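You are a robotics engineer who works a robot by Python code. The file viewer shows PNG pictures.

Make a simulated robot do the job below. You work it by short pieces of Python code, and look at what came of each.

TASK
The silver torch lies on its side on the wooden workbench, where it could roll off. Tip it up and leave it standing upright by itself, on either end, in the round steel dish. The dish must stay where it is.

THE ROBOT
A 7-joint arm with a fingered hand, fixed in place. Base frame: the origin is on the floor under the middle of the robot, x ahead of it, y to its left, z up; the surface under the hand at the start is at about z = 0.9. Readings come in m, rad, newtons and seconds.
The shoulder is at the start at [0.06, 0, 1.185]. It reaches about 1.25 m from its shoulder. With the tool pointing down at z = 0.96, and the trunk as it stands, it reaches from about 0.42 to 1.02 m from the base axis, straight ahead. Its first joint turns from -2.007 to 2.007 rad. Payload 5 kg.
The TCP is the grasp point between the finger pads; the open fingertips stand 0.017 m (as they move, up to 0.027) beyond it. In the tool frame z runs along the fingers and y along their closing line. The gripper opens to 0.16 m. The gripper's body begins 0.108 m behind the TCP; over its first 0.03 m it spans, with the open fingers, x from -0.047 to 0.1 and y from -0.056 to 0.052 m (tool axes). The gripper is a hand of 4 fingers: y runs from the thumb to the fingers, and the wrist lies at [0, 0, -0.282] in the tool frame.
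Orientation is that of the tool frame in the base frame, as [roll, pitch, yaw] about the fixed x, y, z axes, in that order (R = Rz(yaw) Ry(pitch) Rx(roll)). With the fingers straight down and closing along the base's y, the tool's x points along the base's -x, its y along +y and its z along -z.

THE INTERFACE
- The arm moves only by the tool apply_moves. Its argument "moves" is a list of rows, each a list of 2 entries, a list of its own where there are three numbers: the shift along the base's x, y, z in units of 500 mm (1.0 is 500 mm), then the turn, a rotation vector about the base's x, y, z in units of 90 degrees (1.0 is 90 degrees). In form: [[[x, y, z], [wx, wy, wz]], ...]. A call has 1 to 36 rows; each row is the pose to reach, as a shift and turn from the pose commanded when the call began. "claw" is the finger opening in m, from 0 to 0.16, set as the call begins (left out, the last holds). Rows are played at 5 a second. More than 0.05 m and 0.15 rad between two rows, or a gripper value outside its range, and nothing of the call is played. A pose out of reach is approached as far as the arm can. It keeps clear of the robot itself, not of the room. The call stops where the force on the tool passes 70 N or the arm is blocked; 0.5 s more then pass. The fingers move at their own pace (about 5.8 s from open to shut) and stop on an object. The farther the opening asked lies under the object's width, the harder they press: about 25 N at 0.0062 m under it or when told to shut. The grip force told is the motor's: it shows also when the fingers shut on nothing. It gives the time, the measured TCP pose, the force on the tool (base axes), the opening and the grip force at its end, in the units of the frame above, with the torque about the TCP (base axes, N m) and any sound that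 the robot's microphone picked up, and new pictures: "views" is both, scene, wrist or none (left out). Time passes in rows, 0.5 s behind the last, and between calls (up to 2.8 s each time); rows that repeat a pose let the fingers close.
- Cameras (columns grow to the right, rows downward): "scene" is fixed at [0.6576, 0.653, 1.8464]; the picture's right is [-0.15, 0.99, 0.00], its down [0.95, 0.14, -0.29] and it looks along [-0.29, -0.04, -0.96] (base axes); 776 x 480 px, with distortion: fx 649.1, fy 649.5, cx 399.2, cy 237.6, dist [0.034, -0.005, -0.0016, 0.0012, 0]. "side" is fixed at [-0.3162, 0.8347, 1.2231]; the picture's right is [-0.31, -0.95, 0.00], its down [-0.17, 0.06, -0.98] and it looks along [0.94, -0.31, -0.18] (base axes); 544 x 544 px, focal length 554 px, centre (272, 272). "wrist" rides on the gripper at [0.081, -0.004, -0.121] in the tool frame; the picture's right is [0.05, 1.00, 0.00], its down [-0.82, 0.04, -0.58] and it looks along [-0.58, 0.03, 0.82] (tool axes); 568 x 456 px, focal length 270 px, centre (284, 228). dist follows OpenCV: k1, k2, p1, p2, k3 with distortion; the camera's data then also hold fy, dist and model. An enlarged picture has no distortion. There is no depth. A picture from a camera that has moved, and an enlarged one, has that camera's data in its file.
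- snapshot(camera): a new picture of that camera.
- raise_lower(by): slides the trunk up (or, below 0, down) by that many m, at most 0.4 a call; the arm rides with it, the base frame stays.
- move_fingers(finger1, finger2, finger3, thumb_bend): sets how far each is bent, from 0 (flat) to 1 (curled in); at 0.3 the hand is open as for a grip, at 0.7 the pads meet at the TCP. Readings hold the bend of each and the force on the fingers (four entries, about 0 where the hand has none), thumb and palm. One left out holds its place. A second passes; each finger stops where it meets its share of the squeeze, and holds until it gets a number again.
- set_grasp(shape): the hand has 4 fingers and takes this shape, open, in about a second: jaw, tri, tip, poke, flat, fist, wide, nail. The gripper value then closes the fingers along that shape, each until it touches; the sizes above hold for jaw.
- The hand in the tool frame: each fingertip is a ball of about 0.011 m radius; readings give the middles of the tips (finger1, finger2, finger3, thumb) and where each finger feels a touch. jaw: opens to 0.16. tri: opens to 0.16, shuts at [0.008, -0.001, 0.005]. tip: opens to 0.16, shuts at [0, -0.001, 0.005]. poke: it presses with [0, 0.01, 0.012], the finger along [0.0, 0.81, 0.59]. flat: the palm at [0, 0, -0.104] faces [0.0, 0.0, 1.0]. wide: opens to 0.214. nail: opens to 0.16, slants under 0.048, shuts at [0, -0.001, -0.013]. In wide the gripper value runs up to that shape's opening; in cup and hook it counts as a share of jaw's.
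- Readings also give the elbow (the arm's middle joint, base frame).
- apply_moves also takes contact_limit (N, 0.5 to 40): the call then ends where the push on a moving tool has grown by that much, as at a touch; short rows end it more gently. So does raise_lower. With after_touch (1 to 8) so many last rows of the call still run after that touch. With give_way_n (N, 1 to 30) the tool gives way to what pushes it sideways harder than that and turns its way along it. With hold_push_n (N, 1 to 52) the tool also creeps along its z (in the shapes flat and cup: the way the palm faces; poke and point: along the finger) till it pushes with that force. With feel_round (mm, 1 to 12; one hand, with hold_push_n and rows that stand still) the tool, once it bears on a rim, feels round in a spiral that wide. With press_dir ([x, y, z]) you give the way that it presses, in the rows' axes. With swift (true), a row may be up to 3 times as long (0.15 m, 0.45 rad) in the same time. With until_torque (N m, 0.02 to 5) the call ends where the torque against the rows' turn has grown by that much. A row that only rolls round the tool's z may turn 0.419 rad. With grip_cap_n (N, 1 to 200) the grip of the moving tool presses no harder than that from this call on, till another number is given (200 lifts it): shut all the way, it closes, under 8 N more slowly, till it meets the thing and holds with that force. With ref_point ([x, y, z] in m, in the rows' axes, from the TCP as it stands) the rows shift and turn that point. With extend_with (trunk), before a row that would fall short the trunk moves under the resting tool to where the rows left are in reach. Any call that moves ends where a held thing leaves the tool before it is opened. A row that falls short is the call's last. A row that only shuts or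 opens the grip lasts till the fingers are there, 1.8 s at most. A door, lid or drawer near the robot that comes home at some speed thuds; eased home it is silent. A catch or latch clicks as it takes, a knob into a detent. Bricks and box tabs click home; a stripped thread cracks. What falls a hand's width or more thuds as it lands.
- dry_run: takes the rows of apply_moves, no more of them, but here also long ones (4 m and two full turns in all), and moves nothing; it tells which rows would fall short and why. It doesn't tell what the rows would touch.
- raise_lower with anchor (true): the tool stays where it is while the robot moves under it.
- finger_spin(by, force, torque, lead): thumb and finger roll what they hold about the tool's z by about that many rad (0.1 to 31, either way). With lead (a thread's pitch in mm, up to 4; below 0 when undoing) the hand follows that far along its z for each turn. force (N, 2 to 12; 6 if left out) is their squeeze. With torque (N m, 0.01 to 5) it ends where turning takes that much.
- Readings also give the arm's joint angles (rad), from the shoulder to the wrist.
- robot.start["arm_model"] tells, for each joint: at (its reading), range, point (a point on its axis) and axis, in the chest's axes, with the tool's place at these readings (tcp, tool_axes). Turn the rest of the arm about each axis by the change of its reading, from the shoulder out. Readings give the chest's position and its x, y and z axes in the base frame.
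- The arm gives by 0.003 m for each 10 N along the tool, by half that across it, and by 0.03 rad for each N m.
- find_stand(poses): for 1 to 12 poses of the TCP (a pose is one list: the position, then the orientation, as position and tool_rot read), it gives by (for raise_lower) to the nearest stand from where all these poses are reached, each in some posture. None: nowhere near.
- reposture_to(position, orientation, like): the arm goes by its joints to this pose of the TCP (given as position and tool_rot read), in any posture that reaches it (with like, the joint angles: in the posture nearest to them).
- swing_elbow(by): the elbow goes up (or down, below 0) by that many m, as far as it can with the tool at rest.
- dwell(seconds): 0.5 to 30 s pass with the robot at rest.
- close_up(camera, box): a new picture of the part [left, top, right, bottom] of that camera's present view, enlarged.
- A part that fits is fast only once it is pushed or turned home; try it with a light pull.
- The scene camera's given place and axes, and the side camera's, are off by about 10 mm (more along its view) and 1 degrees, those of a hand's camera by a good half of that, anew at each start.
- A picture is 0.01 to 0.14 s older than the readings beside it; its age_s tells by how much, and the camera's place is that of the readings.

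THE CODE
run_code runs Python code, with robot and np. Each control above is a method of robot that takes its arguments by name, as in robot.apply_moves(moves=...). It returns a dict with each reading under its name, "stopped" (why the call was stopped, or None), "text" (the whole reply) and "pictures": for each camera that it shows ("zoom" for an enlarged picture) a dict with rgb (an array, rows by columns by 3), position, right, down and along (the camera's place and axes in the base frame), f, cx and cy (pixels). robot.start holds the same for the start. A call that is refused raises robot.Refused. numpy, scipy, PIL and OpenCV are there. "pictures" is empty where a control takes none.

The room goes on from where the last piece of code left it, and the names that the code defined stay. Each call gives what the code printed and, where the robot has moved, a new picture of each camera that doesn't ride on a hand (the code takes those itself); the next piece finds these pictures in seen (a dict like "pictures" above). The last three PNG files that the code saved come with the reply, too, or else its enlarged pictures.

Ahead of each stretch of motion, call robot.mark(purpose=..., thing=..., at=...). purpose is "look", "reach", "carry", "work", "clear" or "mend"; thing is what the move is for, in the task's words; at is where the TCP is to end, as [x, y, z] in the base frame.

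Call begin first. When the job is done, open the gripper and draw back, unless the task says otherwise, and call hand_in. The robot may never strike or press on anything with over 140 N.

Request:
begin()

```text
The code runs in /workdir/runs/start0.
time_s: 0.0
position: [0.387, 0.5019, 1.1633]
tool_rot: [-3.141, 0.0, -3.141]
ft_force: [-0.4, -0.6, -0.3]
torque: [0.0, 0.01, -0.01]
gripper_width: 0.1602
grasp_force: 0.0
shape: jaw
bend: [0.3, 0.3, 0.3, 0.3]
finger forces: [0.0, 0.0, 0.0, 0.1, 0.0, 0.0]
fingertips: [[0.0304, 0.0899, 0.007], [0.0011, 0.0901, 0.0072], [-0.0298, 0.0906, 0.0073], [-0.0004, -0.0917, 0.0035]]
joint angles: [-0.658, 0.312, 0.407, 1.836, -0.143, 1.021, -0.449]
elbow: [0.2016, 0.1305, 1.6493]
trunk travel left (down, up): [-0.54, 0.45]
chest position: [-0.0001, 0.0002, 1.1849]
chest axes: [[1.0, 0.0, 0.0], [0.0, 1.0, -0.0002], [0.0, 0.0002, 1.0]]
at 0 s; pictures: scene, side
```

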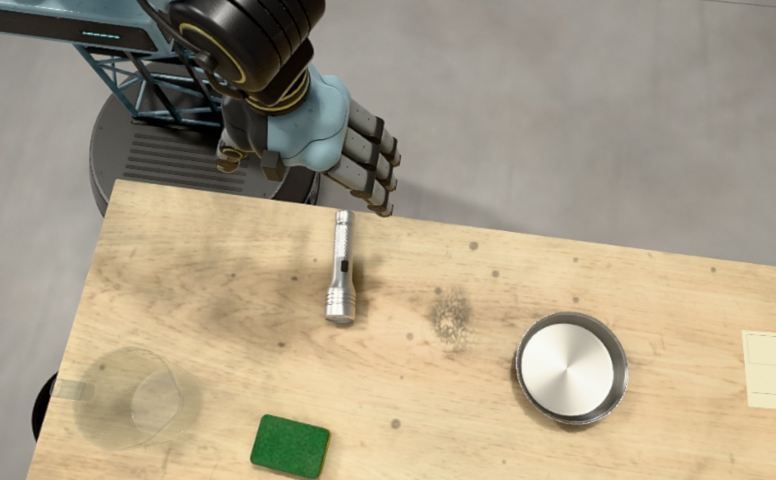

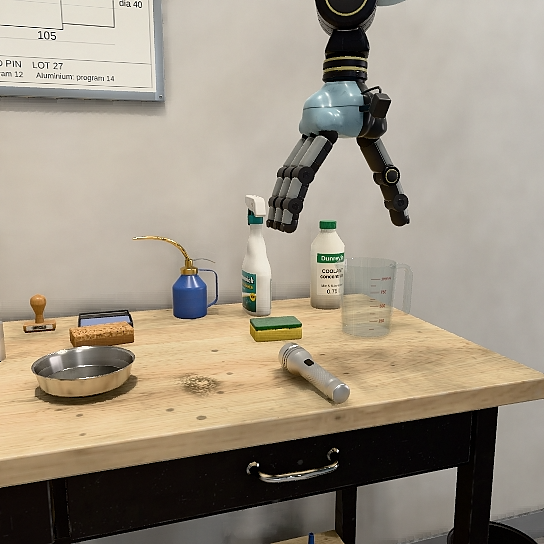

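```python
from PIL import Image
import json
print({k:(v if k not in('pictures','text') else None) for k,v in robot.start.items()})
for k,p in robot.start['pictures'].items():
    print(k,{a:b for a,b in p.items() if a!='rgb'})
z1=robot.close_up(camera='scene',box=[270,195,420,345])['pictures']['zoom']
z2=robot.close_up(camera='side',box=[260,320,370,430])['pictures']['zoom']
w=robot.snapshot(camera='wrist')['pictures']['wrist']
for n,p in (('z1',z1),('z2',z2),('w',w)):
    Image.fromarray(p['rgb']).save(n+'.png'); print(n,p['rgb'].shape,{a:b for a,b in p.items() if a!='rgb'})
```

```text
{'stopped': None, 'text': None, 'time_s': 0.0, 'position': [0.387, 0.5019, 1.1633], 'tool_rot': [-3.141, 0.0, -3.141], 'ft_force': [-0.4, -0.6, -0.3], 'torque': [0.0, 0.01, -0.01], 'gripper_width': 0.1602, 'grasp_force': 0.0, 'shape': 'jaw', 'bend': [0.3, 0.3, 0.3, 0.3], 'finger forces': [0.0, 0.0, 0.0, 0.1, 0.0, 0.0], 'fingertips': [[0.0304, 0.0899, 0.007], [0.0011, 0.0901, 0.0072], [-0.0298, 0.0906, 0.0073], [-0.0004, -0.0917, 0.0035]], 'joint angles': [-0.658, 0.312, 0.407, 1.836, -0.143, 1.021, -0.449], 'elbow': [0.2016, 0.1305, 1.6493], 'trunk travel left (down, up)': [-0.54, 0.45], 'chest position': [-0.0001, 0.0002, 1.1849], 'chest axes': [[1.0, 0.0, 0.0], [0.0, 1.0, -0.0002], [0.0, 0.0002, 1.0]], 'pictures': None, 'arm_model': {'at': [-0.65834, 0.31241, 0.40719, 1.83609, -0.14312, 1.02172, -0.44803], 'range': [[-1.95477, 1.95477], [-0.31416, 2.70526], [-2.56563, 2.56563], [0.03491, 2.56563], [-2.86234, 2.86234], [-2.00713, 2.00713], [-3.00197, 3.00197]], 'point': [[0.06, -0.0003, -0.0999], [0.06, -0.0003, 0.0001], [0.0964, 0.0278, 0.1426], [0.2007, 0.1301, 0.4629], [0.2704, 0.2609, 0.4225], [0.3862, 0.5019, 0.259], [0.3861, 0.5019, 0.189]], 'axis': [[0.0, 0.0002, -1.0], [-0.6118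, 0.791, 0.0002], [0.2431, 0.1878, 0.9516], [-0.8599, 0.4957, 0.1218], [0.3694, 0.769, -0.5217], [-0.9013, 0.4331, 0.0002], [-0.0001, 0.0003, -1.0]], 'slides': [False, False, False, False, False, False, False], 'tcp': [0.3861, 0.502, -0.0227], 'tool_axes': [[-1.0, 0.0, 0.0001], [0.0, 1.0, 0.0003], [-0.0001, 0.0003, -1.0]]}}
scene {'position': array([0.6576, 0.653 , 1.8464]), 'right': array([-0.1463,  0.9892,  0.    ]), 'down': array([ 0.9457,  0.1399, -0.2935]), 'along': array([-0.2903, -0.0429, -0.956 ]), 'f': 649.1, 'cx': 399.2, 'cy': 237.6, 'fy': 649.5, 'dist': array([ 0.034 , -0.005 , -0.0016,  0.0012,  0.    ]), 'model': 'radial', 'age_s': 0.082}
wrist {'position': array([0.3054, 0.4994, 1.2841]), 'right': array([-0.0509,  0.9987, -0.0021]), 'down': array([0.8155, 0.0427, 0.5771]), 'along': array([ 0.5765,  0.0277, -0.8166]), 'f': 269.9, 'cx': 284.0, 'cy': 228.0, 'age_s': 0.084}
side {'position': array([-0.3162,  0.8347,  1.2231]), 'right': array([-0.3114, -0.9503,  0.    ]), 'down': array([-0.1683,  0.0551, -0.9842]), 'along': array([ 0.9353, -0.3065, -0.1771]), 'f': 553.8, 'cx': 272.0, 'cy': 272.0, 'age_s': 0.067}
z1 (481, 776, 3) {'position': array([0.6576, 0.653 , 1.8464]), 'right': array([-0.1463,  0.9892,  0.    ]), 'down': array([ 0.9457,  0.1399, -0.2935]), 'along': array([-0.2903, -0.0429, -0.956 ]), 'f': 2084.2, 'cx': 561.9, 'cy': 136.4, 'age_s': 0.082}
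z2 (544, 544, 3) {'position': array([-0.3162,  0.8347,  1.2231]), 'right': array([-0.3114, -0.9503,  0.    ]), 'down': array([-0.1683,  0.0551, -0.9842]), 'along': array([ 0.9353, -0.3065, -0.1771]), 'f': 2738.9, 'cx': 59.3, 'cy': -237.4, 'age_s': 0.067}
w (456, 568, 3) {'position': array([0.3054, 0.4994, 1.2841]), 'right': array([-0.0509,  0.9987, -0.0021]), 'down': array([0.8155, 0.0427, 0.5771]), 'along': array([ 0.5765,  0.0277, -0.8166]), 'f': 269.9, 'cx': 284.0, 'cy': 228.0, 'age_s': 0.084}
at 0 s; pictures: z1.png, z2.png, w.png
```

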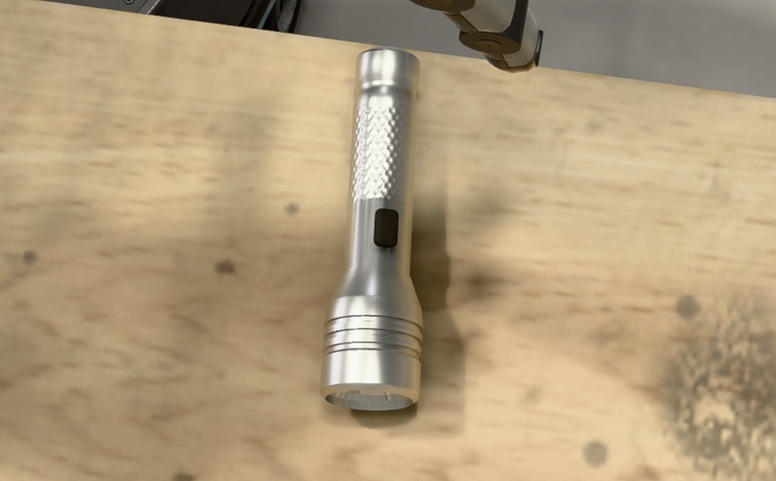

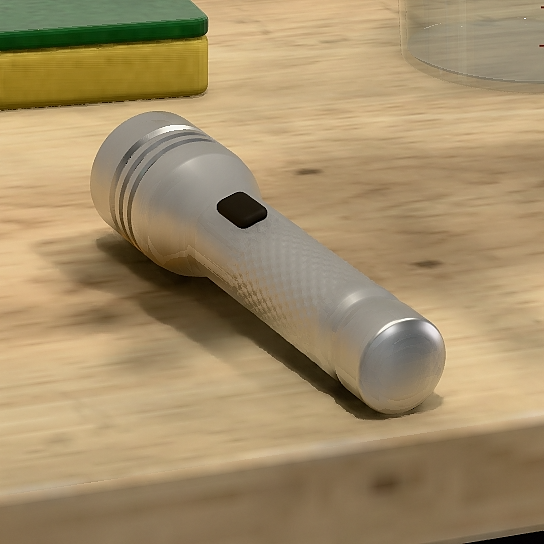

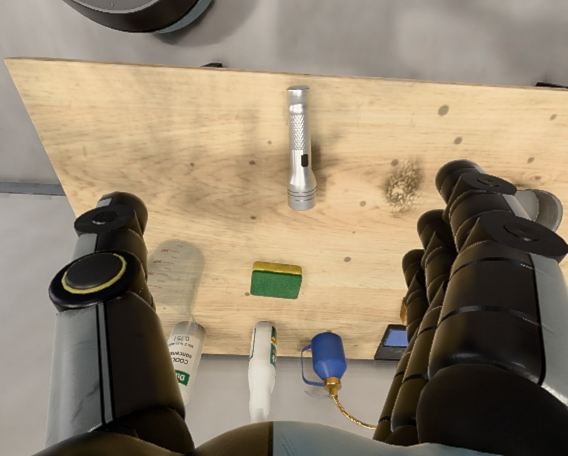

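```python
import cv2
P0=robot.start['pictures']
def ray(p,u,v):
    if 'dist' in p:
        K=np.array([[p['f'],0,p['cx']],[0,p.get('fy',p['f']),p['cy']],[0,0,1]])
        x,y=cv2.undistortPoints(np.array([[[u,v]]],float),K,np.array(p['dist']))[0,0]
    else:
        x,y=(u-p['cx'])/p['f'],(v-p['cy'])/p['f']
    d=x*np.array(p['right'])+y*np.array(p['down'])+np.array(p['along'])
    return np.array(p['position']),d/np.linalg.norm(d)
def proj(p,X):
    d=np.array(X)-p['position']; z=d@p['along']; x=d@p['right']/z; y=d@p['down']/z
    if 'dist' in p:
        k1,k2,p1,p2,k3=p['dist']; r=x*x+y*y; s=1+k1*r+k2*r*r
        x,y=x*s+2*p1*x*y+p2*(r+2*x*x), y*s+p1*(r+2*y*y)+2*p2*x*y
    return np.array([p['cx']+p['f']*x,p['cy']+p.get('fy',p['f'])*y])
def onz(p,u,v,z):
    o,d=ray(p,u,v); return o+d*(z-o[2])/d[2]
def tri(*obs):
    A=np.zeros((3,3));b=np.zeros(3);rs=[ray(*o) for o in obs]
    for o,d in rs:
        M=np.eye(3)-np.outer(d,d);A+=M;b+=M@o
    X=np.linalg.solve(A,b)
    return X.round(4),[round(float(np.linalg.norm(np.cross(X-o,d))),4) for o,d in rs]
np.set_printoptions(suppress=True,precision=4)
print('switch',tri((z1,386,228),(z2,242,208),(w,304.5,160.5)))
print('switch',tri((z1,386,228),(z2,242,208)),tri((z1,386,228),(w,304.5,160.5)),tri((z2,242,208),(w,304.5,160.5)))
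print('tail',tri((z1,389,55),(z2,403,367),(w,298.5,89)))
print('stain',tri((P0['scene'],451,318),(P0['side'],199,383),(w,402,185)))
print('corner',tri((P0['scene'],116,179),(w,5,58)))
z3=robot.close_up(camera='scene',box=[500,300,645,440])['pictures']['zoom']
z4=robot.close_up(camera='side',box=[20,310,150,440])['pictures']['zoom']
z5=robot.close_up(camera='wrist',box=[220,78,390,218])['pictures']['zoom']
for n,p in (('z3',z3),('z4',z4),('z5',z5)):
    Image.fromarray(p['rgb']).save(n+'.png'); print(n,p['rgb'].shape,{a:b for a,b in p.items() if a!='rgb'})
```

```text
switch (array([0.4359, 0.5341, 0.9379]), [0.0061, 0.005, 0.0025])
switch (array([0.434 , 0.5351, 0.9376]), [0.0053, 0.0053]) (array([0.4371, 0.5365, 0.9374]), [0.0039, 0.0039]) (array([0.4369, 0.5308, 0.9379]), [0.0024, 0.0024])
tail (array([0.3507, 0.5196, 0.9189]), [0.0059, 0.0054, 0.0051])
stain (array([0.4825, 0.6951, 0.9048]), [0.0085, 0.0047, 0.0044])
corner (array([0.3421, 0.1615, 0.9005]), [0.0018, 0.0018])
z3 (481, 776, 3) {'position': array([0.6576, 0.653 , 1.8464]), 'right': array([-0.1463,  0.9892,  0.    ]), 'down': array([ 0.9457,  0.1399, -0.2935]), 'along': array([-0.2903, -0.0429, -0.956 ]), 'f': 2237.1, 'cx': -206.0, 'cy': -214.4, 'age_s': 0.082}
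z4 (544, 544, 3) {'position': array([-0.3162,  0.8347,  1.2231]), 'right': array([-0.3114, -0.9503,  0.    ]), 'down': array([-0.1683,  0.0551, -0.9842]), 'along': array([ 0.9353, -0.3065, -0.1771]), 'f': 2317.5, 'cx': 1054.5, 'cy': -159.0, 'age_s': 0.067}
z5 (456, 568, 3) {'position': array([0.3054, 0.4994, 1.2841]), 'right': array([-0.0509,  0.9987, -0.0021]), 'down': array([0.8155, 0.0427, 0.5771]), 'along': array([ 0.5765,  0.0277, -0.8166]), 'f': 879.2, 'cx': 215.6, 'cy': 488.6, 'age_s': 0.084}
at 0 s; pictures: z3.png, z4.png, z5.png
```

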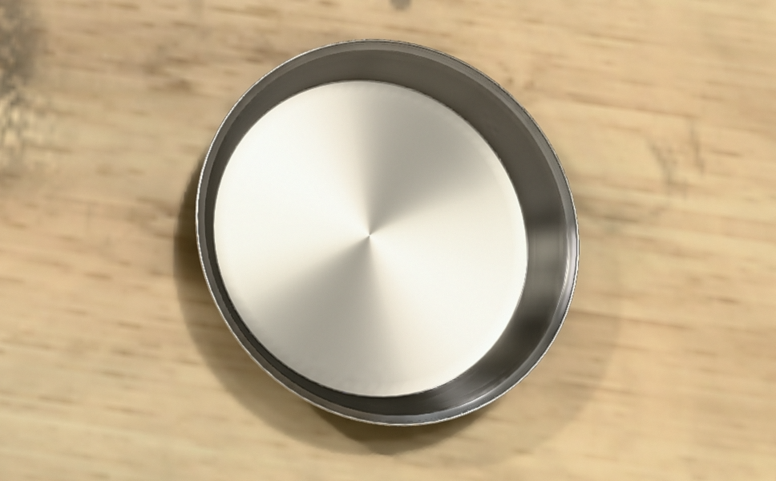

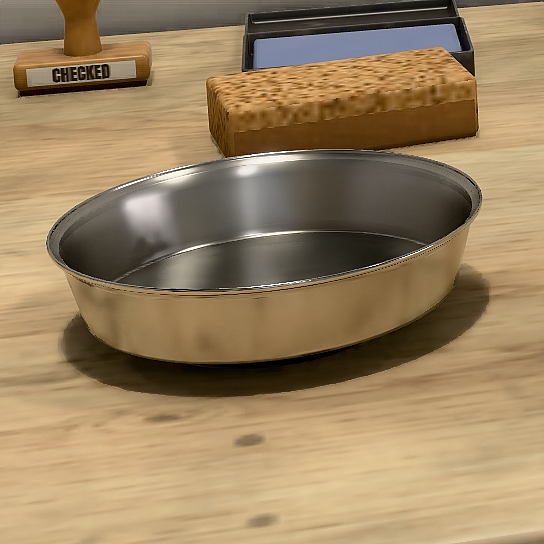

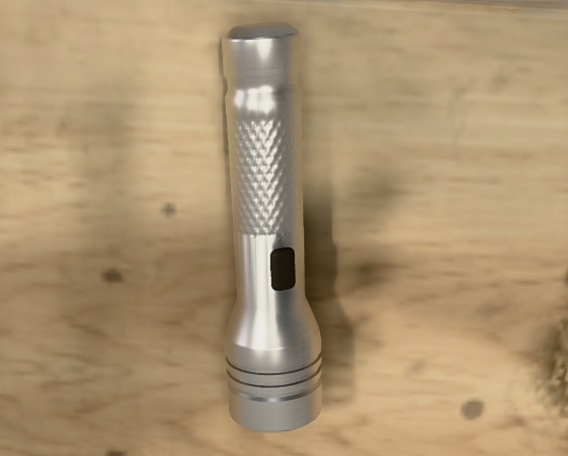

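```python
from PIL import ImageDraw
kn=[(473,246),(495,273),(395,424),(409,336),(282,345),(292,278),(576,258),(576,300),(438,291),(232,275),(313,260)]
KX=[onz(P0['scene'],u,v,0.9) for u,v in kn]
s1=robot.close_up(camera='side',box=[40,270,290,520])['pictures']['zoom']
s2=robot.close_up(camera='side',box=[230,260,480,510])['pictures']['zoom']
ims=[]
for n,p in (('s1',s1),('s2',s2),('w',w)):
    im=Image.fromarray(p['rgb']); im=im.resize((im.width*2,im.height*2),Image.LANCZOS); d=ImageDraw.Draw(im)
    for i,X in enumerate(KX):
        u,v=proj(p,X)*2; d.ellipse([u-2,v-2,u+2,v+2],fill='red'); d.text((u+4,v-12),str(i),fill='blue')
    im.save(n+'.png')
print(np.array(KX))
```

```text
[[0.367  0.7233 0.9   ]
 [0.4041 0.7606 0.9   ]
 [0.6409 0.6445 0.9   ]
 [0.5164 0.6466 0.9   ]
 [0.5562 0.4662 0.9   ]
 [0.4562 0.4611 0.9   ]
 [0.3632 0.8785 0.9   ]
 [0.4275 0.8828 0.9   ]
 [0.4439 0.6798 0.9   ]
 [0.4648 0.3715 0.9   ]
 [0.4242 0.487  0.9   ]]
at 0 s; pictures: s1.png, s2.png, w.png
```

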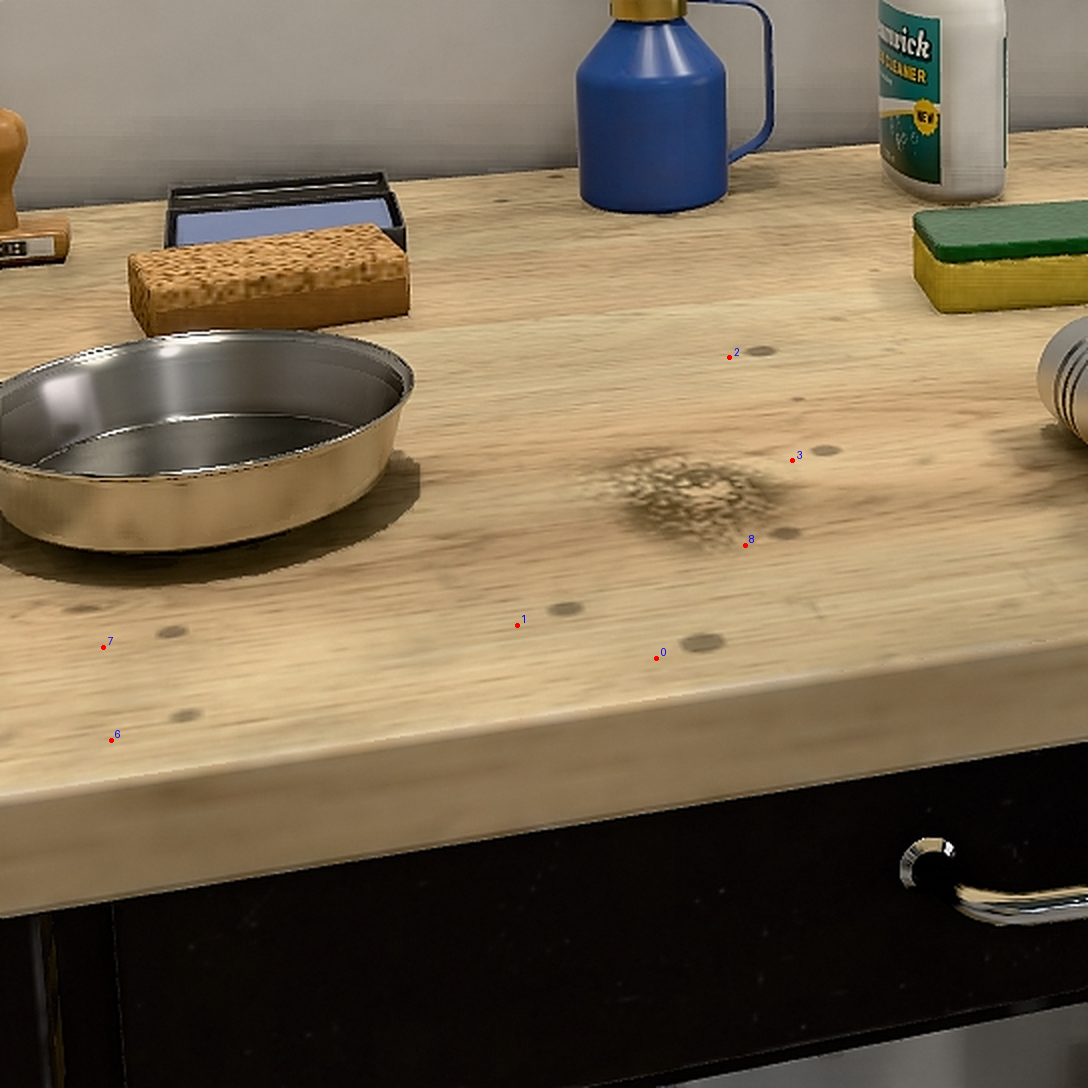

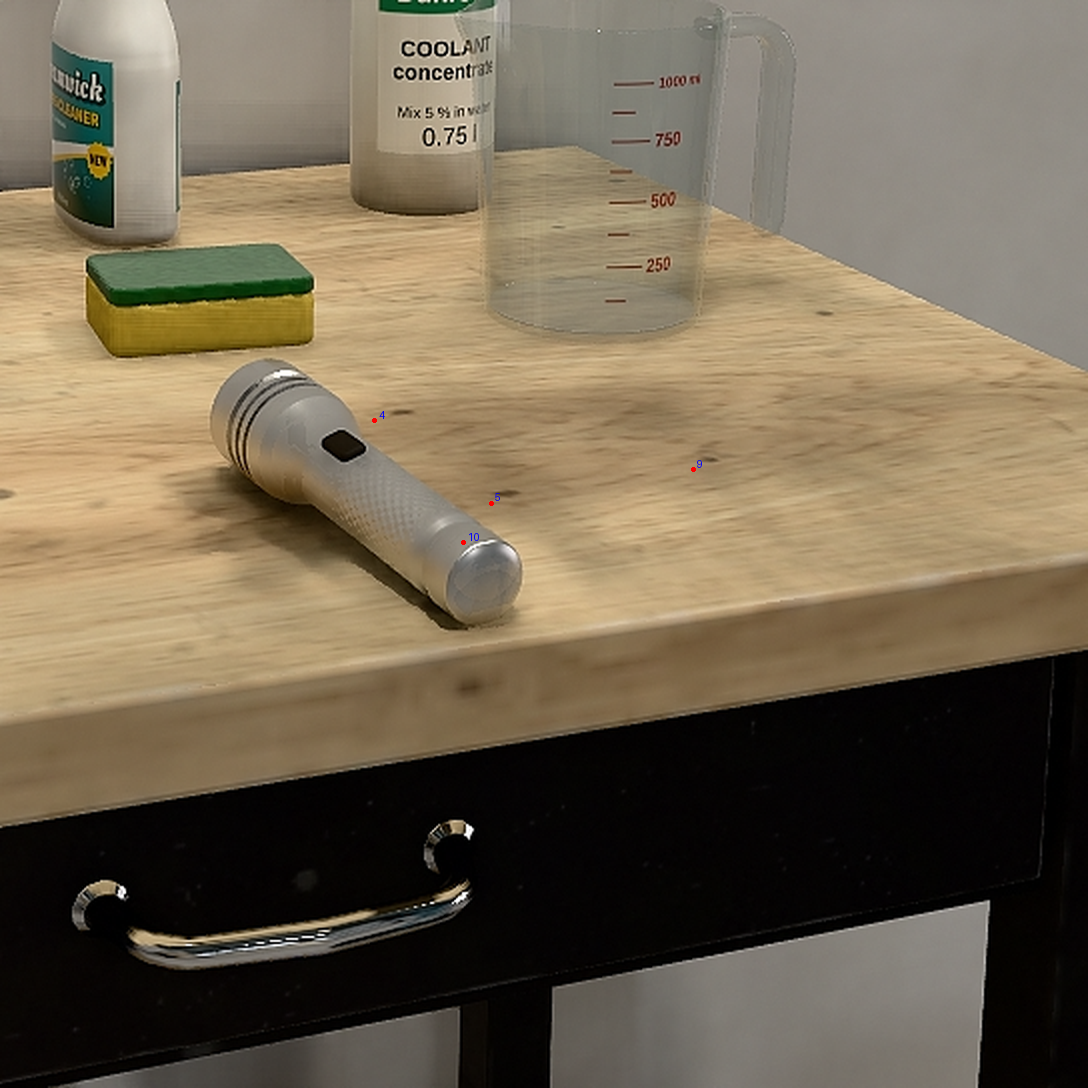

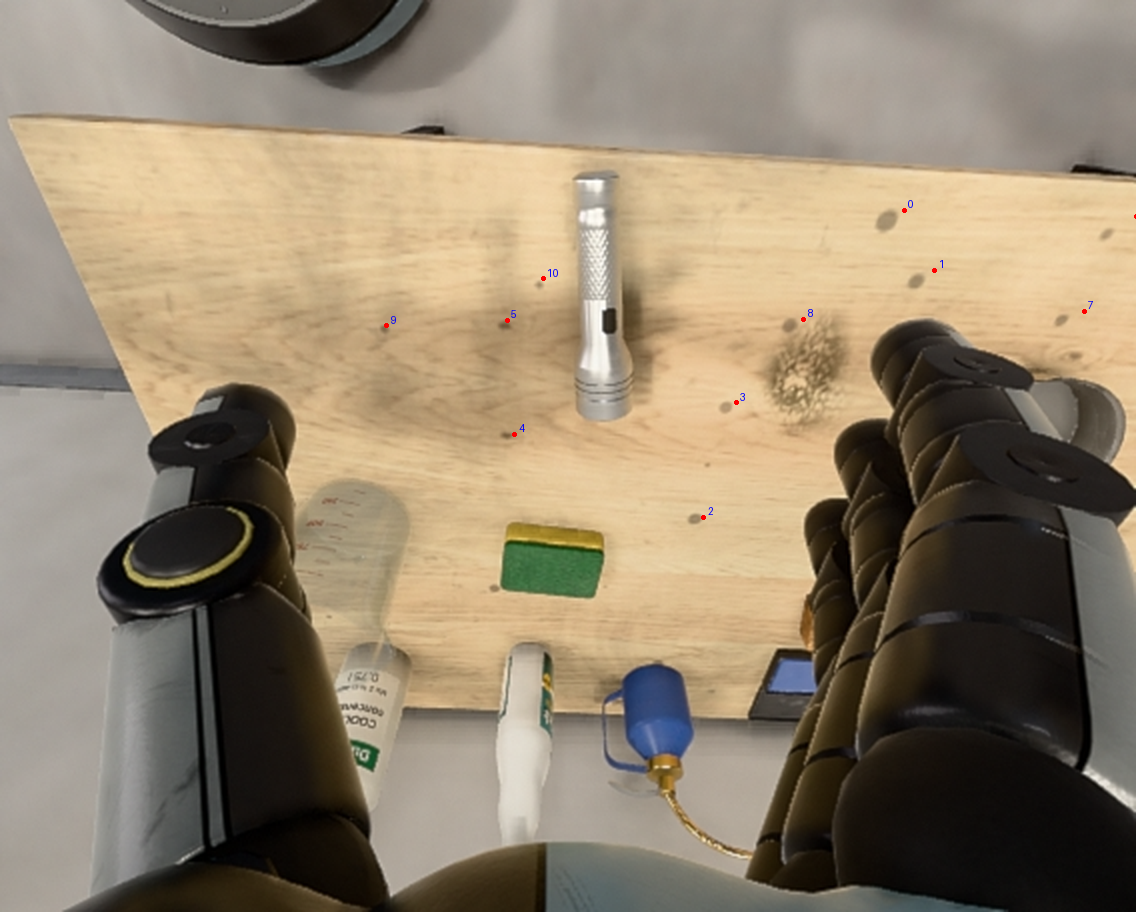

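```python
from scipy.spatial.transform import Rotation as Rot
def pose(r): return np.array(r['position']),Rot.from_euler('xyz',r['tool_rot'])
p0,R0=pose(robot.start)
tips0=p0+R0.apply(robot.start['fingertips'])
f1=robot.close_up(camera='side',box=[255,120,425,290])['pictures']['zoom']
f2=robot.close_up(camera='scene',box=[200,100,420,236])['pictures']['zoom']
for n,p in (('f1',f1),('f2',f2),('w',w)):
    im=Image.fromarray(p['rgb']); im=im.resize((im.width*2,im.height*2),Image.LANCZOS); d=ImageDraw.Draw(im)
    for i,X in enumerate(tips0):
        u,v=proj(p,X)*2; r=2*p['f']*0.011/((X-p['position'])@p['along']); d.ellipse([u-r,v-r,u+r,v+r],outline='red')
    im.save(n+'.png')
def Rplace(phi):
    z=np.array([np.cos(phi),np.sin(phi),0]);x=np.array([0,0,1.]);return Rot.from_matrix(np.c_[x,np.cross(z,x),z])
for ph in (45,60,75,90,110,130):
    R=Rplace(np.radians(ph)); rv=(R*R0.inv()).as_rotvec()/(np.pi/2)
    rows=[[((np.array([0.395,0.525,0.93])-p0)*2).tolist(),[0,0,0.07]],[((np.array([0.395,0.525,1.0])-p0)*2).tolist(),[0,0,0.07]],[((np.array([0.53,0.87,1.09])-p0)*2).tolist(),rv.tolist()],[((np.array([0.53,0.87,1.02])-p0)*2).tolist(),rv.tolist()]]
    print(ph,robot.dry_run(moves=rows)['text'])
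```

```text
45 every row is in reach
fingertips at the last pose, as now bent (base frame): [[0.598, 0.812, 1.049], [0.598, 0.812, 1.019], [0.598, 0.812, 0.989], [0.467, 0.938, 1.019]]
60 every row is in reach
fingertips at the last pose, as now bent (base frame): [[0.611, 0.831, 1.049], [0.611, 0.831, 1.019], [0.611, 0.831, 0.989], [0.452, 0.92, 1.019]]
75 every row is in reach
fingertips at the last pose, as now bent (base frame): [[0.618, 0.854, 1.049], [0.618, 0.854, 1.019], [0.618, 0.854, 0.989], [0.441, 0.898, 1.019]]
90 every row is in reach
fingertips at the last pose, as now bent (base frame): [[0.619, 0.877, 1.049], [0.619, 0.877, 1.019], [0.619, 0.877, 0.989], [0.437, 0.874, 1.019]]
110 every row is in reach
fingertips at the last pose, as now bent (base frame): [[0.611, 0.908, 1.049], [0.611, 0.908, 1.019], [0.611, 0.908, 0.989], [0.441, 0.843, 1.019]]
130 every row is in reach
fingertips at the last pose, as now bent (base frame): [[0.594, 0.934, 1.049], [0.594, 0.934, 1.019], [0.594, 0.934, 0.989], [0.456, 0.814, 1.019]]
at 0 s; pictures: scene, side, f1.png, f2.png, w.png
```

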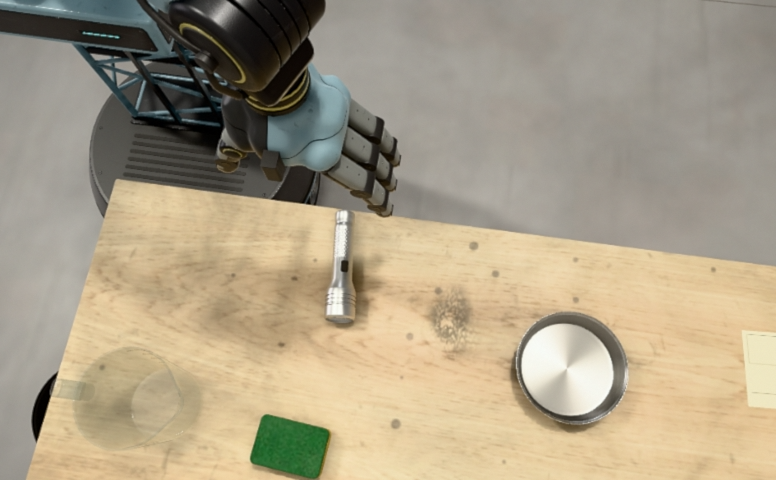

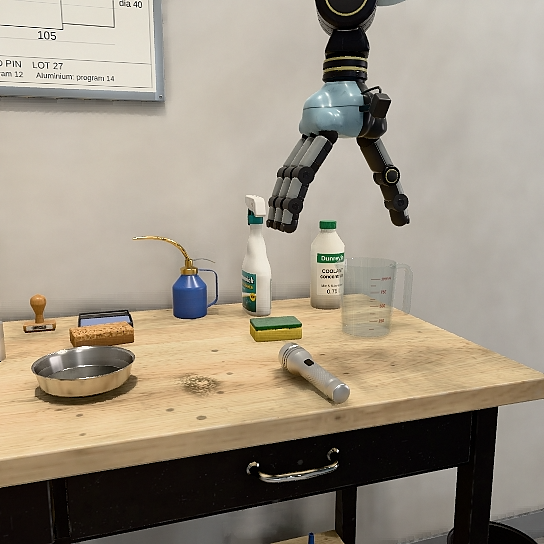

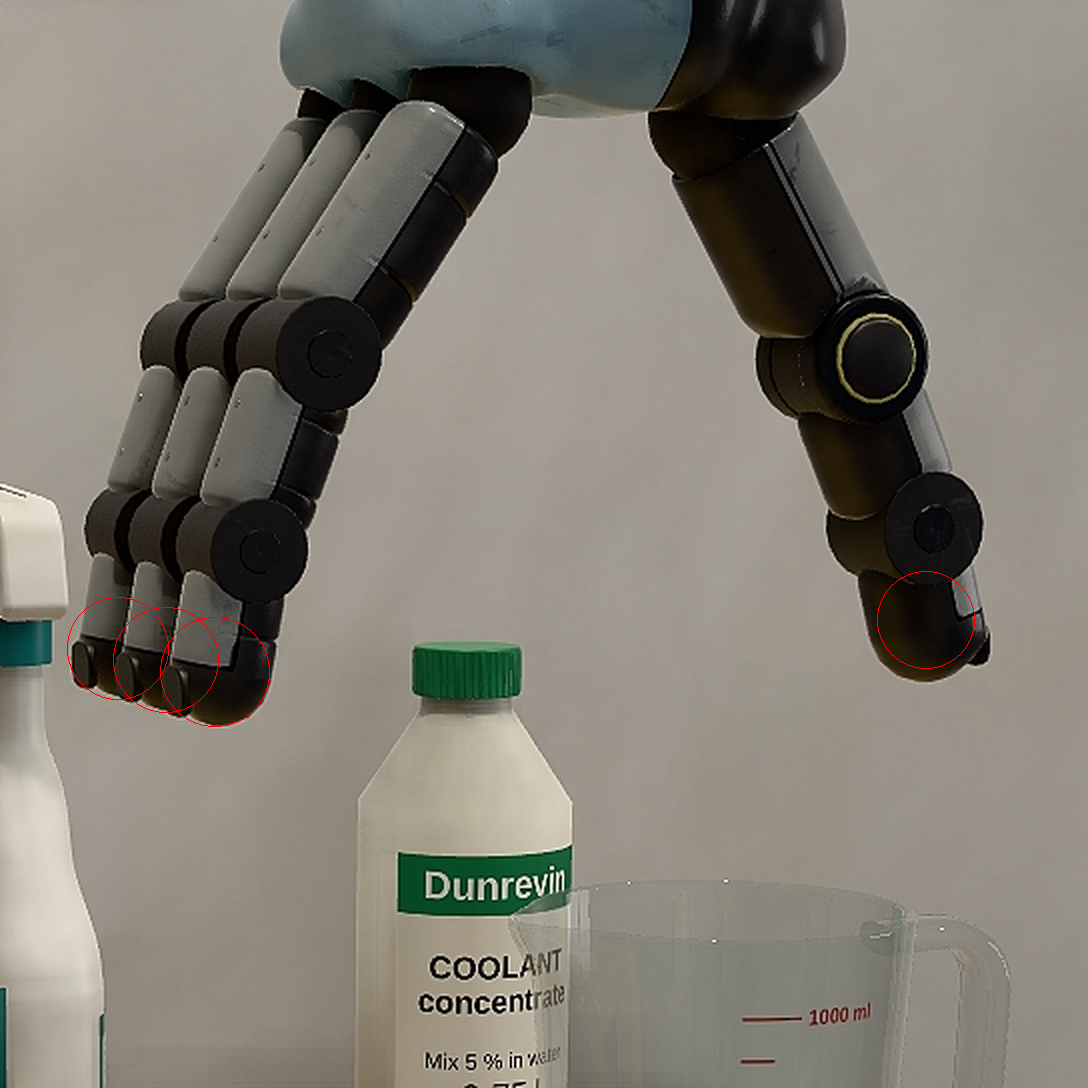

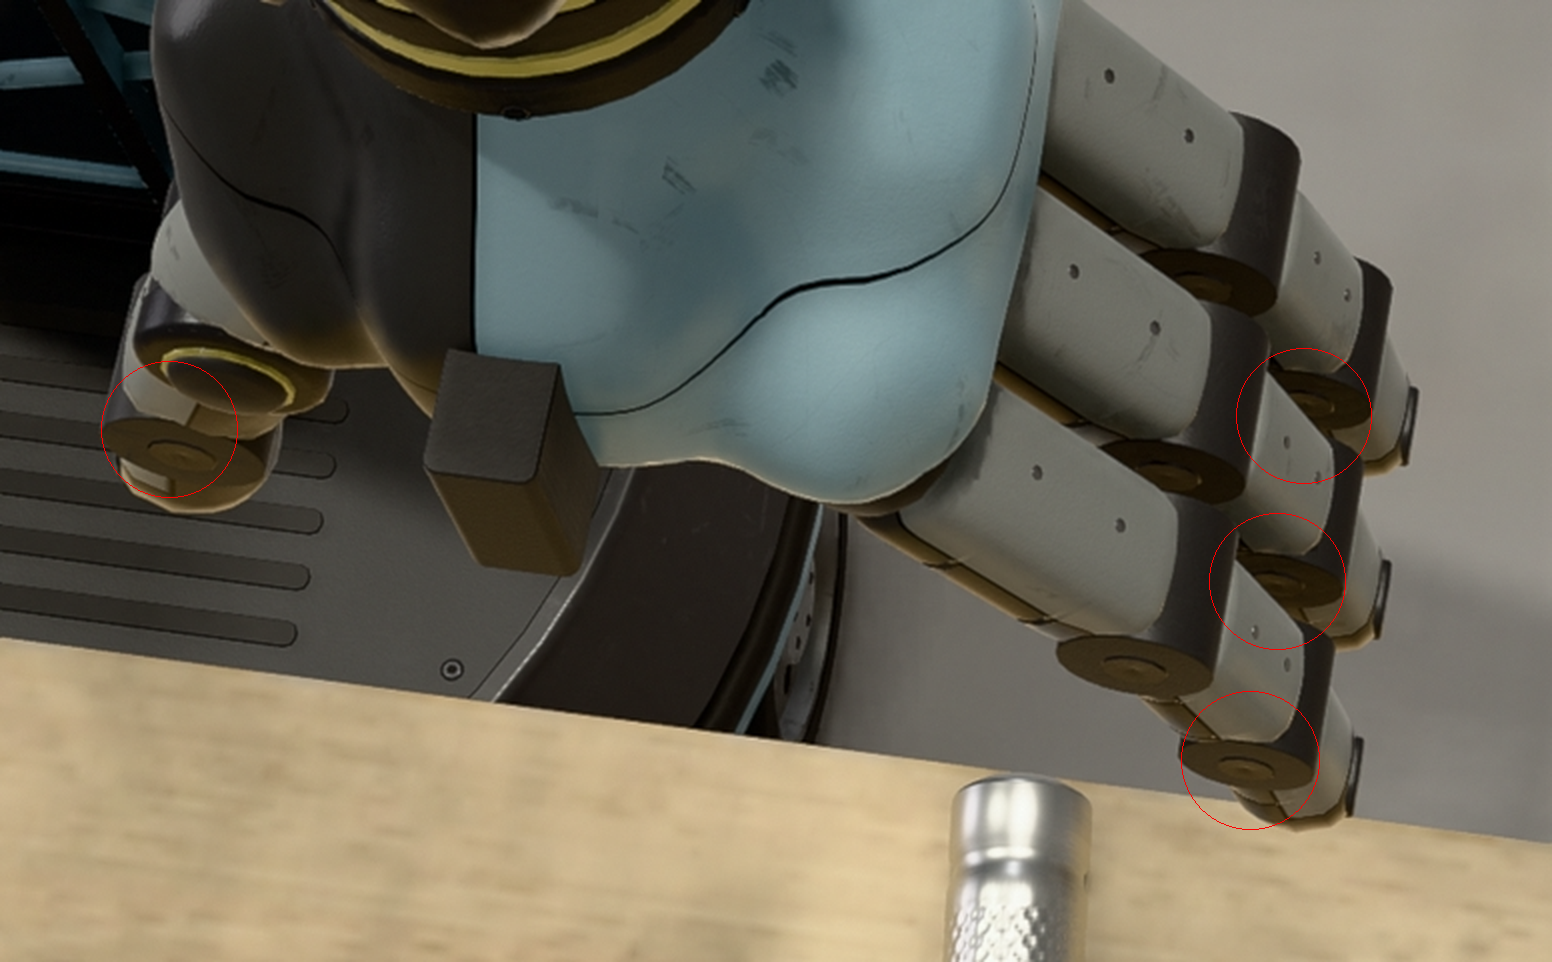

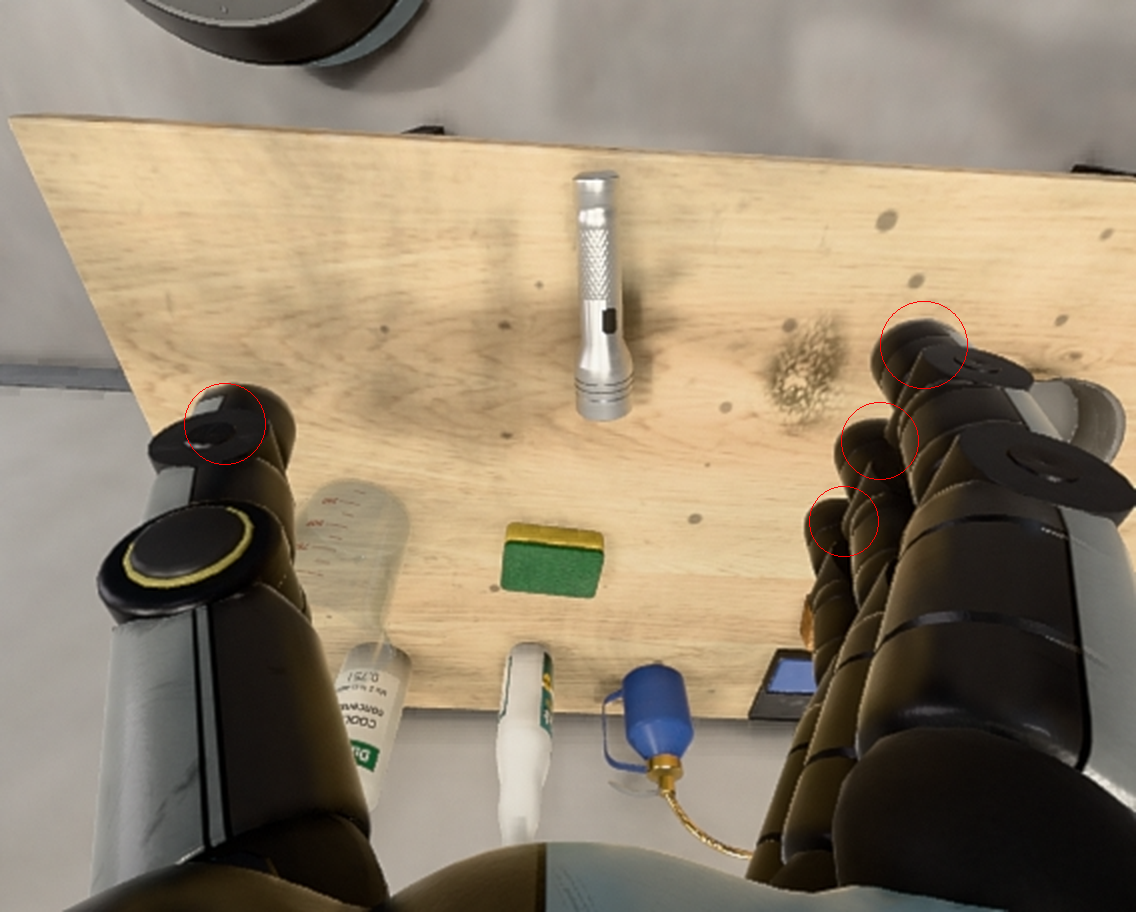

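```python
from scipy.optimize import least_squares
obs=[] # (cam, pic, toolRot, point id or known xyz, u,v, sigma px)
for i,(u,v) in enumerate(kn): obs.append(('scene',P0['scene'],None,i,u+.3,v+.3,0.7))
for i,uv in {0:(703,642),1:(566,608),2:(761,351),3:(825,450),6:(186,715),7:(172,632),8:(785,533)}.items(): obs.append(('side',s1,None,i,uv[0]/2,uv[1]/2,1))
for i,uv in {4:(402,412),5:(507,493),9:(710,460)}.items(): obs.append(('side',s2,None,i,uv[0]/2,uv[1]/2,1))
for i,uv in {0:(887,220),1:(916,281),2:(695,519),3:(726,407),4:(506,435),5:(504,325),6:(1106,234),7:(1061,320),8:(789,325),9:(384,329),10:(539,285)}.items(): obs.append(('wrist',w,R0,i,uv[0]/2,uv[1]/2,0.6))
for i,uv in {0:(218,671),3:(925,627)}.items(): obs.append(('side',f1,None,tips0[i],uv[0]/2,uv[1]/2,3))
for i,uv in {0:(1352,408),1:(1325,582),2:(1297,763),3:(193,440)}.items(): obs.append(('scene',f2,None,tips0[i],uv[0]/2,uv[1]/2,5))
for i,uv in {0:(916,364),1:(873,457),2:(839,533),3:(248,430)}.items(): obs.append(('wrist',w,R0,tips0[i],uv[0]/2,uv[1]/2,2))
obs+= [('scene',z1,None,'sw',386,228,2),('side',z2,None,'sw',242,208,3),('wrist',z5,R0,'sw',284,268,2)]
CI={'scene':0,'side':6,'wrist':12}
def corr(cam,p,R=None,x=None):
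    x=sol.x if x is None else x
    t=x[CI[cam]:CI[cam]+3]; r=x[CI[cam]+3:CI[cam]+6]
    if cam=='wrist': t=R.apply(t); r=R.apply(r)
    q=dict(p); Q=Rot.from_rotvec(r); q['position']=p['position']+t
    for k in('right','down','along'): q[k]=Q.apply(p[k])
    return q
def res(x):
    o=[]
    for cam,p,R,i,u,v,s in obs:
        X=i if isinstance(i,np.ndarray) else (x[19:22] if i=='sw' else np.r_[x[22+2*i:24+2*i],x[18]])
        o+=list((proj(corr(cam,p,R,x),X)-[u,v])/s)
    sg=np.r_[[.01]*3,[.015]*3,[.01]*3,[.015]*3,[.005]*3,[.008]*3]
    return np.r_[o,x[:18]/sg,(x[18]-.9)/.01]
x0=np.r_[np.zeros(18),.9,.436,.534,.937,np.array(KX)[:,:2].ravel()]
sol=least_squares(res,x0,x_scale=.01); sd=np.sqrt(np.diag(np.linalg.inv(sol.jac.T@sol.jac)))
print(sol.cost,sol.x[:22],sd[:22],sep='\n')
def measure():
    a=corr('scene',z1);b=corr('side',z2);c=corr('wrist',z5,R0)
    print('tail',tri((a,389,58),(b,403,367),(c,262,33)))
    print('head',tri((a,370.5,396),(b,148,173)))
    print('dish floor',onz(corr('scene',z3),370,236,sol.x[18]+.003))
    C,e=tri((corr('scene',z3),388,232),(corr('side',z4),264,219));print('rim',C,e)
    print([np.linalg.norm(onz(corr('scene',z3),u,v,C[2])-C).round(4) for u,v in((196,220),(580,245),(375,40),(395,425))])
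    for X,px in(([.36,.52,.915],62),([.42,.53,.92],61),([.5,.535,.922],99)): print(px/a['f']*((X-a['position'])@a['along']))
measure()
```

```text
14.206959461590786
[-0.0048 -0.0033 -0.0153 -0.008   0.0003 -0.0009 -0.0081  0.0031  0.0039
  0.0026  0.0027  0.001   0.0058 -0.0028 -0.0038  0.0028  0.0019 -0.0067
  0.9011  0.4335  0.5312  0.9358]
[0.0047 0.0039 0.0044 0.0046 0.0066 0.0045 0.0049 0.0038 0.0026 0.0021
 0.0034 0.005  0.001  0.001  0.0009 0.0032 0.0045 0.0044 0.0021 0.0014
 0.0009 0.002 ]
tail (array([0.3485, 0.5156, 0.9156]), [0.0008, 0.0005, 0.0007])
head (array([0.5068, 0.5358, 0.9241]), [0.0004, 0.0004])
dish floor [0.5273 0.8611 0.9041]
rim [0.5296 0.8608 0.94  ] [0.001, 0.001]
[np.float64(0.076), np.float64(0.0737), np.float64(0.0762), np.float64(0.0727)]
0.02876633032025331
0.027637448086234254
0.043647136857816245
at 0 s; pictures: none, as the robot has not moved
```

```python
tail=np.array([0.3485,0.5156,0.9156]);head=np.array([0.5068,0.5358,0.9241])
ax=(head-tail)/np.linalg.norm(head-tail)
tx=-ax; ty=np.cross([0,0,-1.],tx); ty/=np.linalg.norm(ty); tz=np.cross(tx,ty)
Rg=Rot.from_matrix(np.c_[tx,ty,tz]); G=tail+ax*0.045
cmd=[p0.copy(),R0]
def rows_from(poses):
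    return [[((p-cmd[0])*2).tolist(),((R*cmd[1].inv()).as_rotvec()/(np.pi/2)).tolist()] for p,R in poses]
def line(p,R,n,ease=True):
    rv=(R*cmd[1].inv()).as_rotvec(); ts=np.arange(1,n+1)/n
    if ease: ts=ts*ts*(3-2*ts)
    return [(cmd[0]+(p-cmd[0])*t,Rot.from_rotvec(rv*t)*cmd[1]) for t in ts]
def play(poses,**k):
    r=robot.apply_moves(moves=rows_from(poses),**k)
    cmd[:]=list(pose(r)) if r['stopped'] else [poses[-1][0].copy(),poses[-1][1]]
    print(r['text']); return r
pre=G-tz*0.06
robot.mark(purpose='reach',thing='silver torch',at=(G-tz*0.011).round(4).tolist())
r=play(line(pre,Rg,15),claw=0.06,views='wrist')
p1,R1=pose(r); w1=r['pictures']['wrist']
def overlay(name,p,pts=(),balls=(),k=2):
    im=Image.fromarray(p['rgb']); im=im.resize((im.width*k,im.height*k),Image.LANCZOS); d=ImageDraw.Draw(im)
    for X in pts:
        u,v=proj(p,X)*k; d.ellipse([u-2,v-2,u+2,v+2],fill='red')
    for X,rad in balls:
        u,v=proj(p,X)*k; rr=k*p['f']*rad/((X-p['position'])@p['along']); d.ellipse([u-rr,v-rr,u+rr,v+rr],outline='lime')
    im.save(name+'.png')
KX=[np.r_[sol.x[22+2*i:24+2*i],sol.x[18]] for i in range(11)]
tips=p1+R1.apply(r['fingertips'])
overlay('w1',corr('wrist',w1,R1),KX+[tail,head,G,sol.x[19:22]],[(t,.011) for t in tips]+[(G,.014)])
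s3=robot.close_up(camera='side',box=[250,270,400,420])['pictures']['zoom']
overlay('s3',corr('side',s3),[tail,head,G],[(t,.011) for t in tips])
```

```text
time_s: 3.5
position: [0.3893, 0.5212, 0.9766]
tool_rot: [3.139, 0.051, -3.018]
ft_force: [-0.5, 0.2, 0.2]
torque: [0.0, 0.04, 0.01]
gripper_width: 0.0607
grasp_force: 0.1
shape: jaw
bend: [0.55, 0.55, 0.55, 0.55]
finger forces: [0.1, 0.0, 0.0, 0.1, 0.1, 0.0]
fingertips: [[0.0303, 0.0399, 0.0063], [-0.0008, 0.04, 0.0059], [-0.03, 0.0397, 0.0061], [-0.0007, -0.0426, 0.0044]]
joint angles: [-0.756, 0.553, 0.339, 1.948, -0.351, 0.665, -0.374]
elbow: [0.2641, 0.2131, 1.5903]
joints allow a turn about the tool's z of: [4.363, -3.316]
trunk travel left (down, up): [-0.54, 0.45]
chest position: [-0.0, 0.0001, 1.1849]
chest axes: [[1.0, 0.0, -0.0001], [0.0, 1.0, -0.0001], [0.0001, 0.0001, 1.0]]
at 4 s; pictures: scene, side, w1.png, s3.png
```

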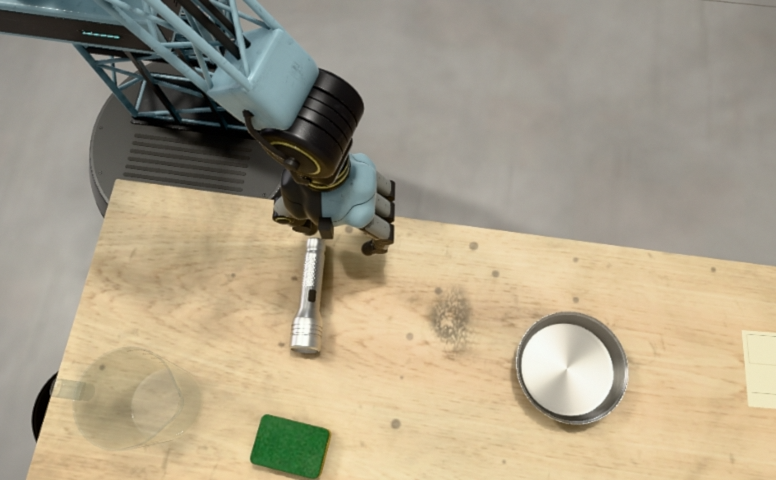

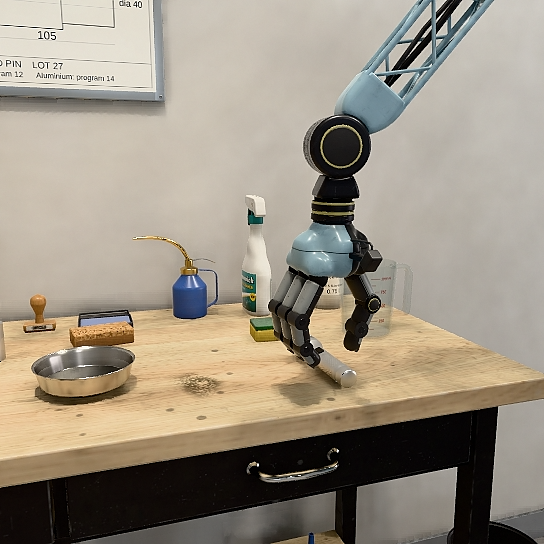

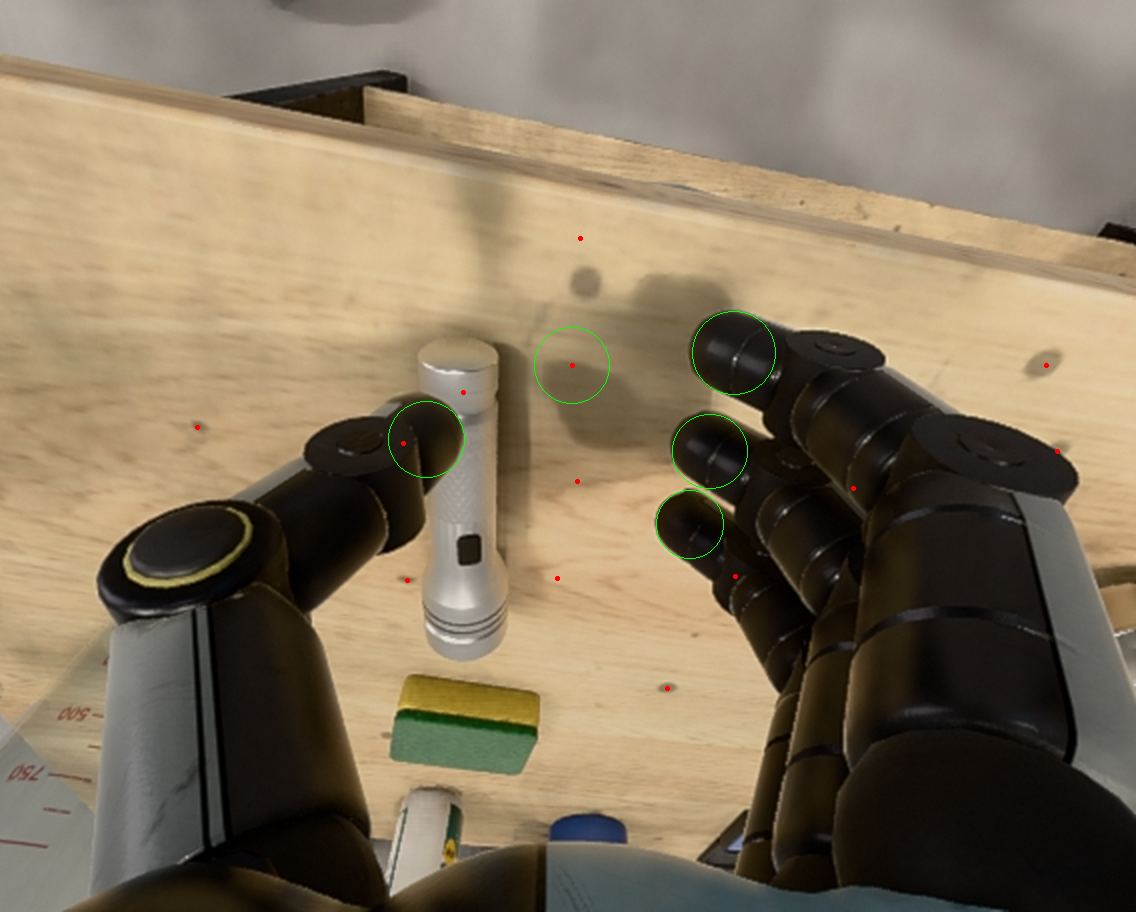

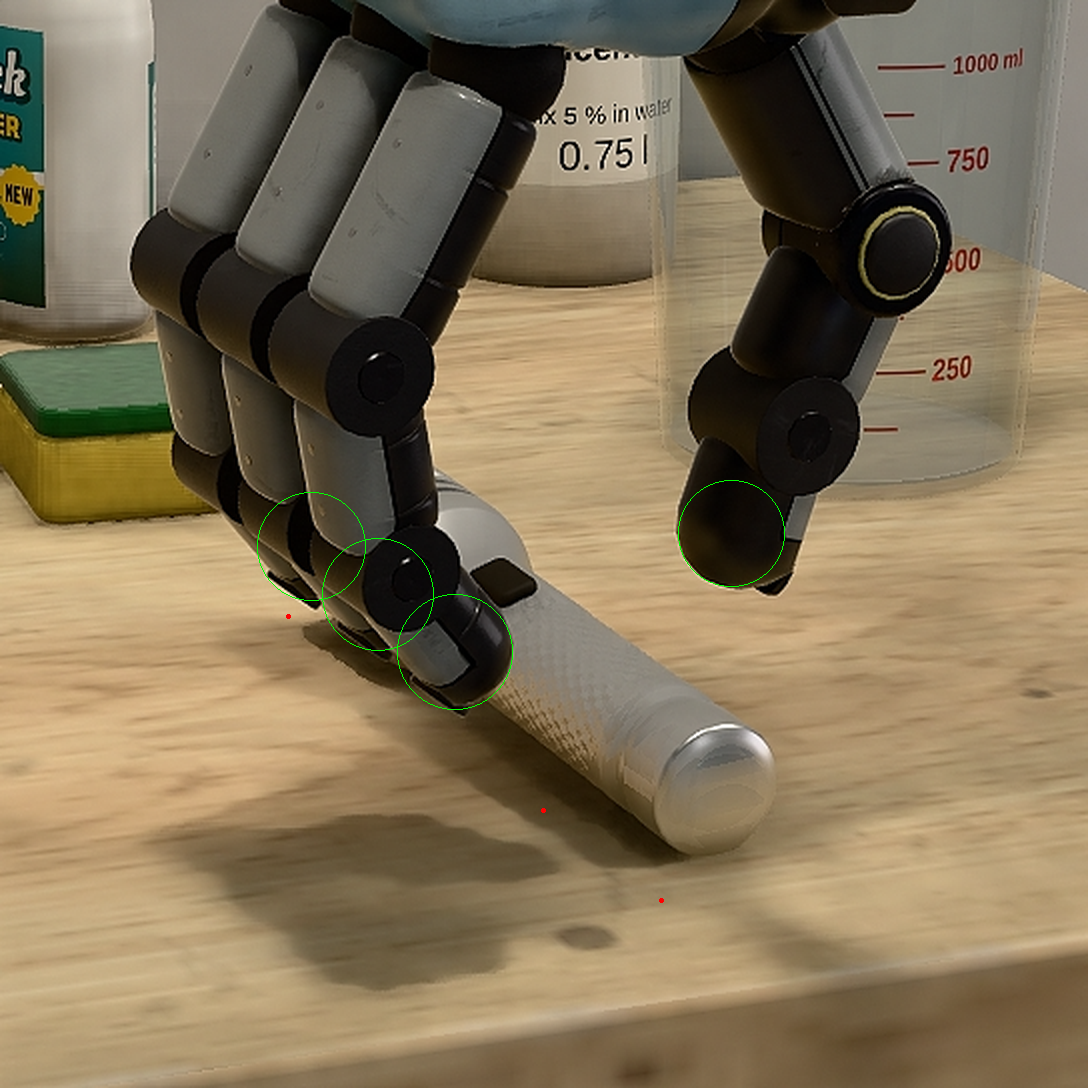

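```python
a1=robot.close_up(camera='scene',box=[240,225,380,365])['pictures']['zoom']
b1=robot.close_up(camera='side',box=[250,270,400,420])['pictures']['zoom']
c1=robot.close_up(camera='wrist',box=[120,160,344,340])['pictures']['zoom']
print(np.abs(b1['rgb'].astype(float)-s3['rgb']).mean())
overlay('a1',a1);overlay('b1',b1);overlay('c1',c1)
```

```text
0.7914537827998847
at 4 s; pictures: a1.png, b1.png, c1.png
```

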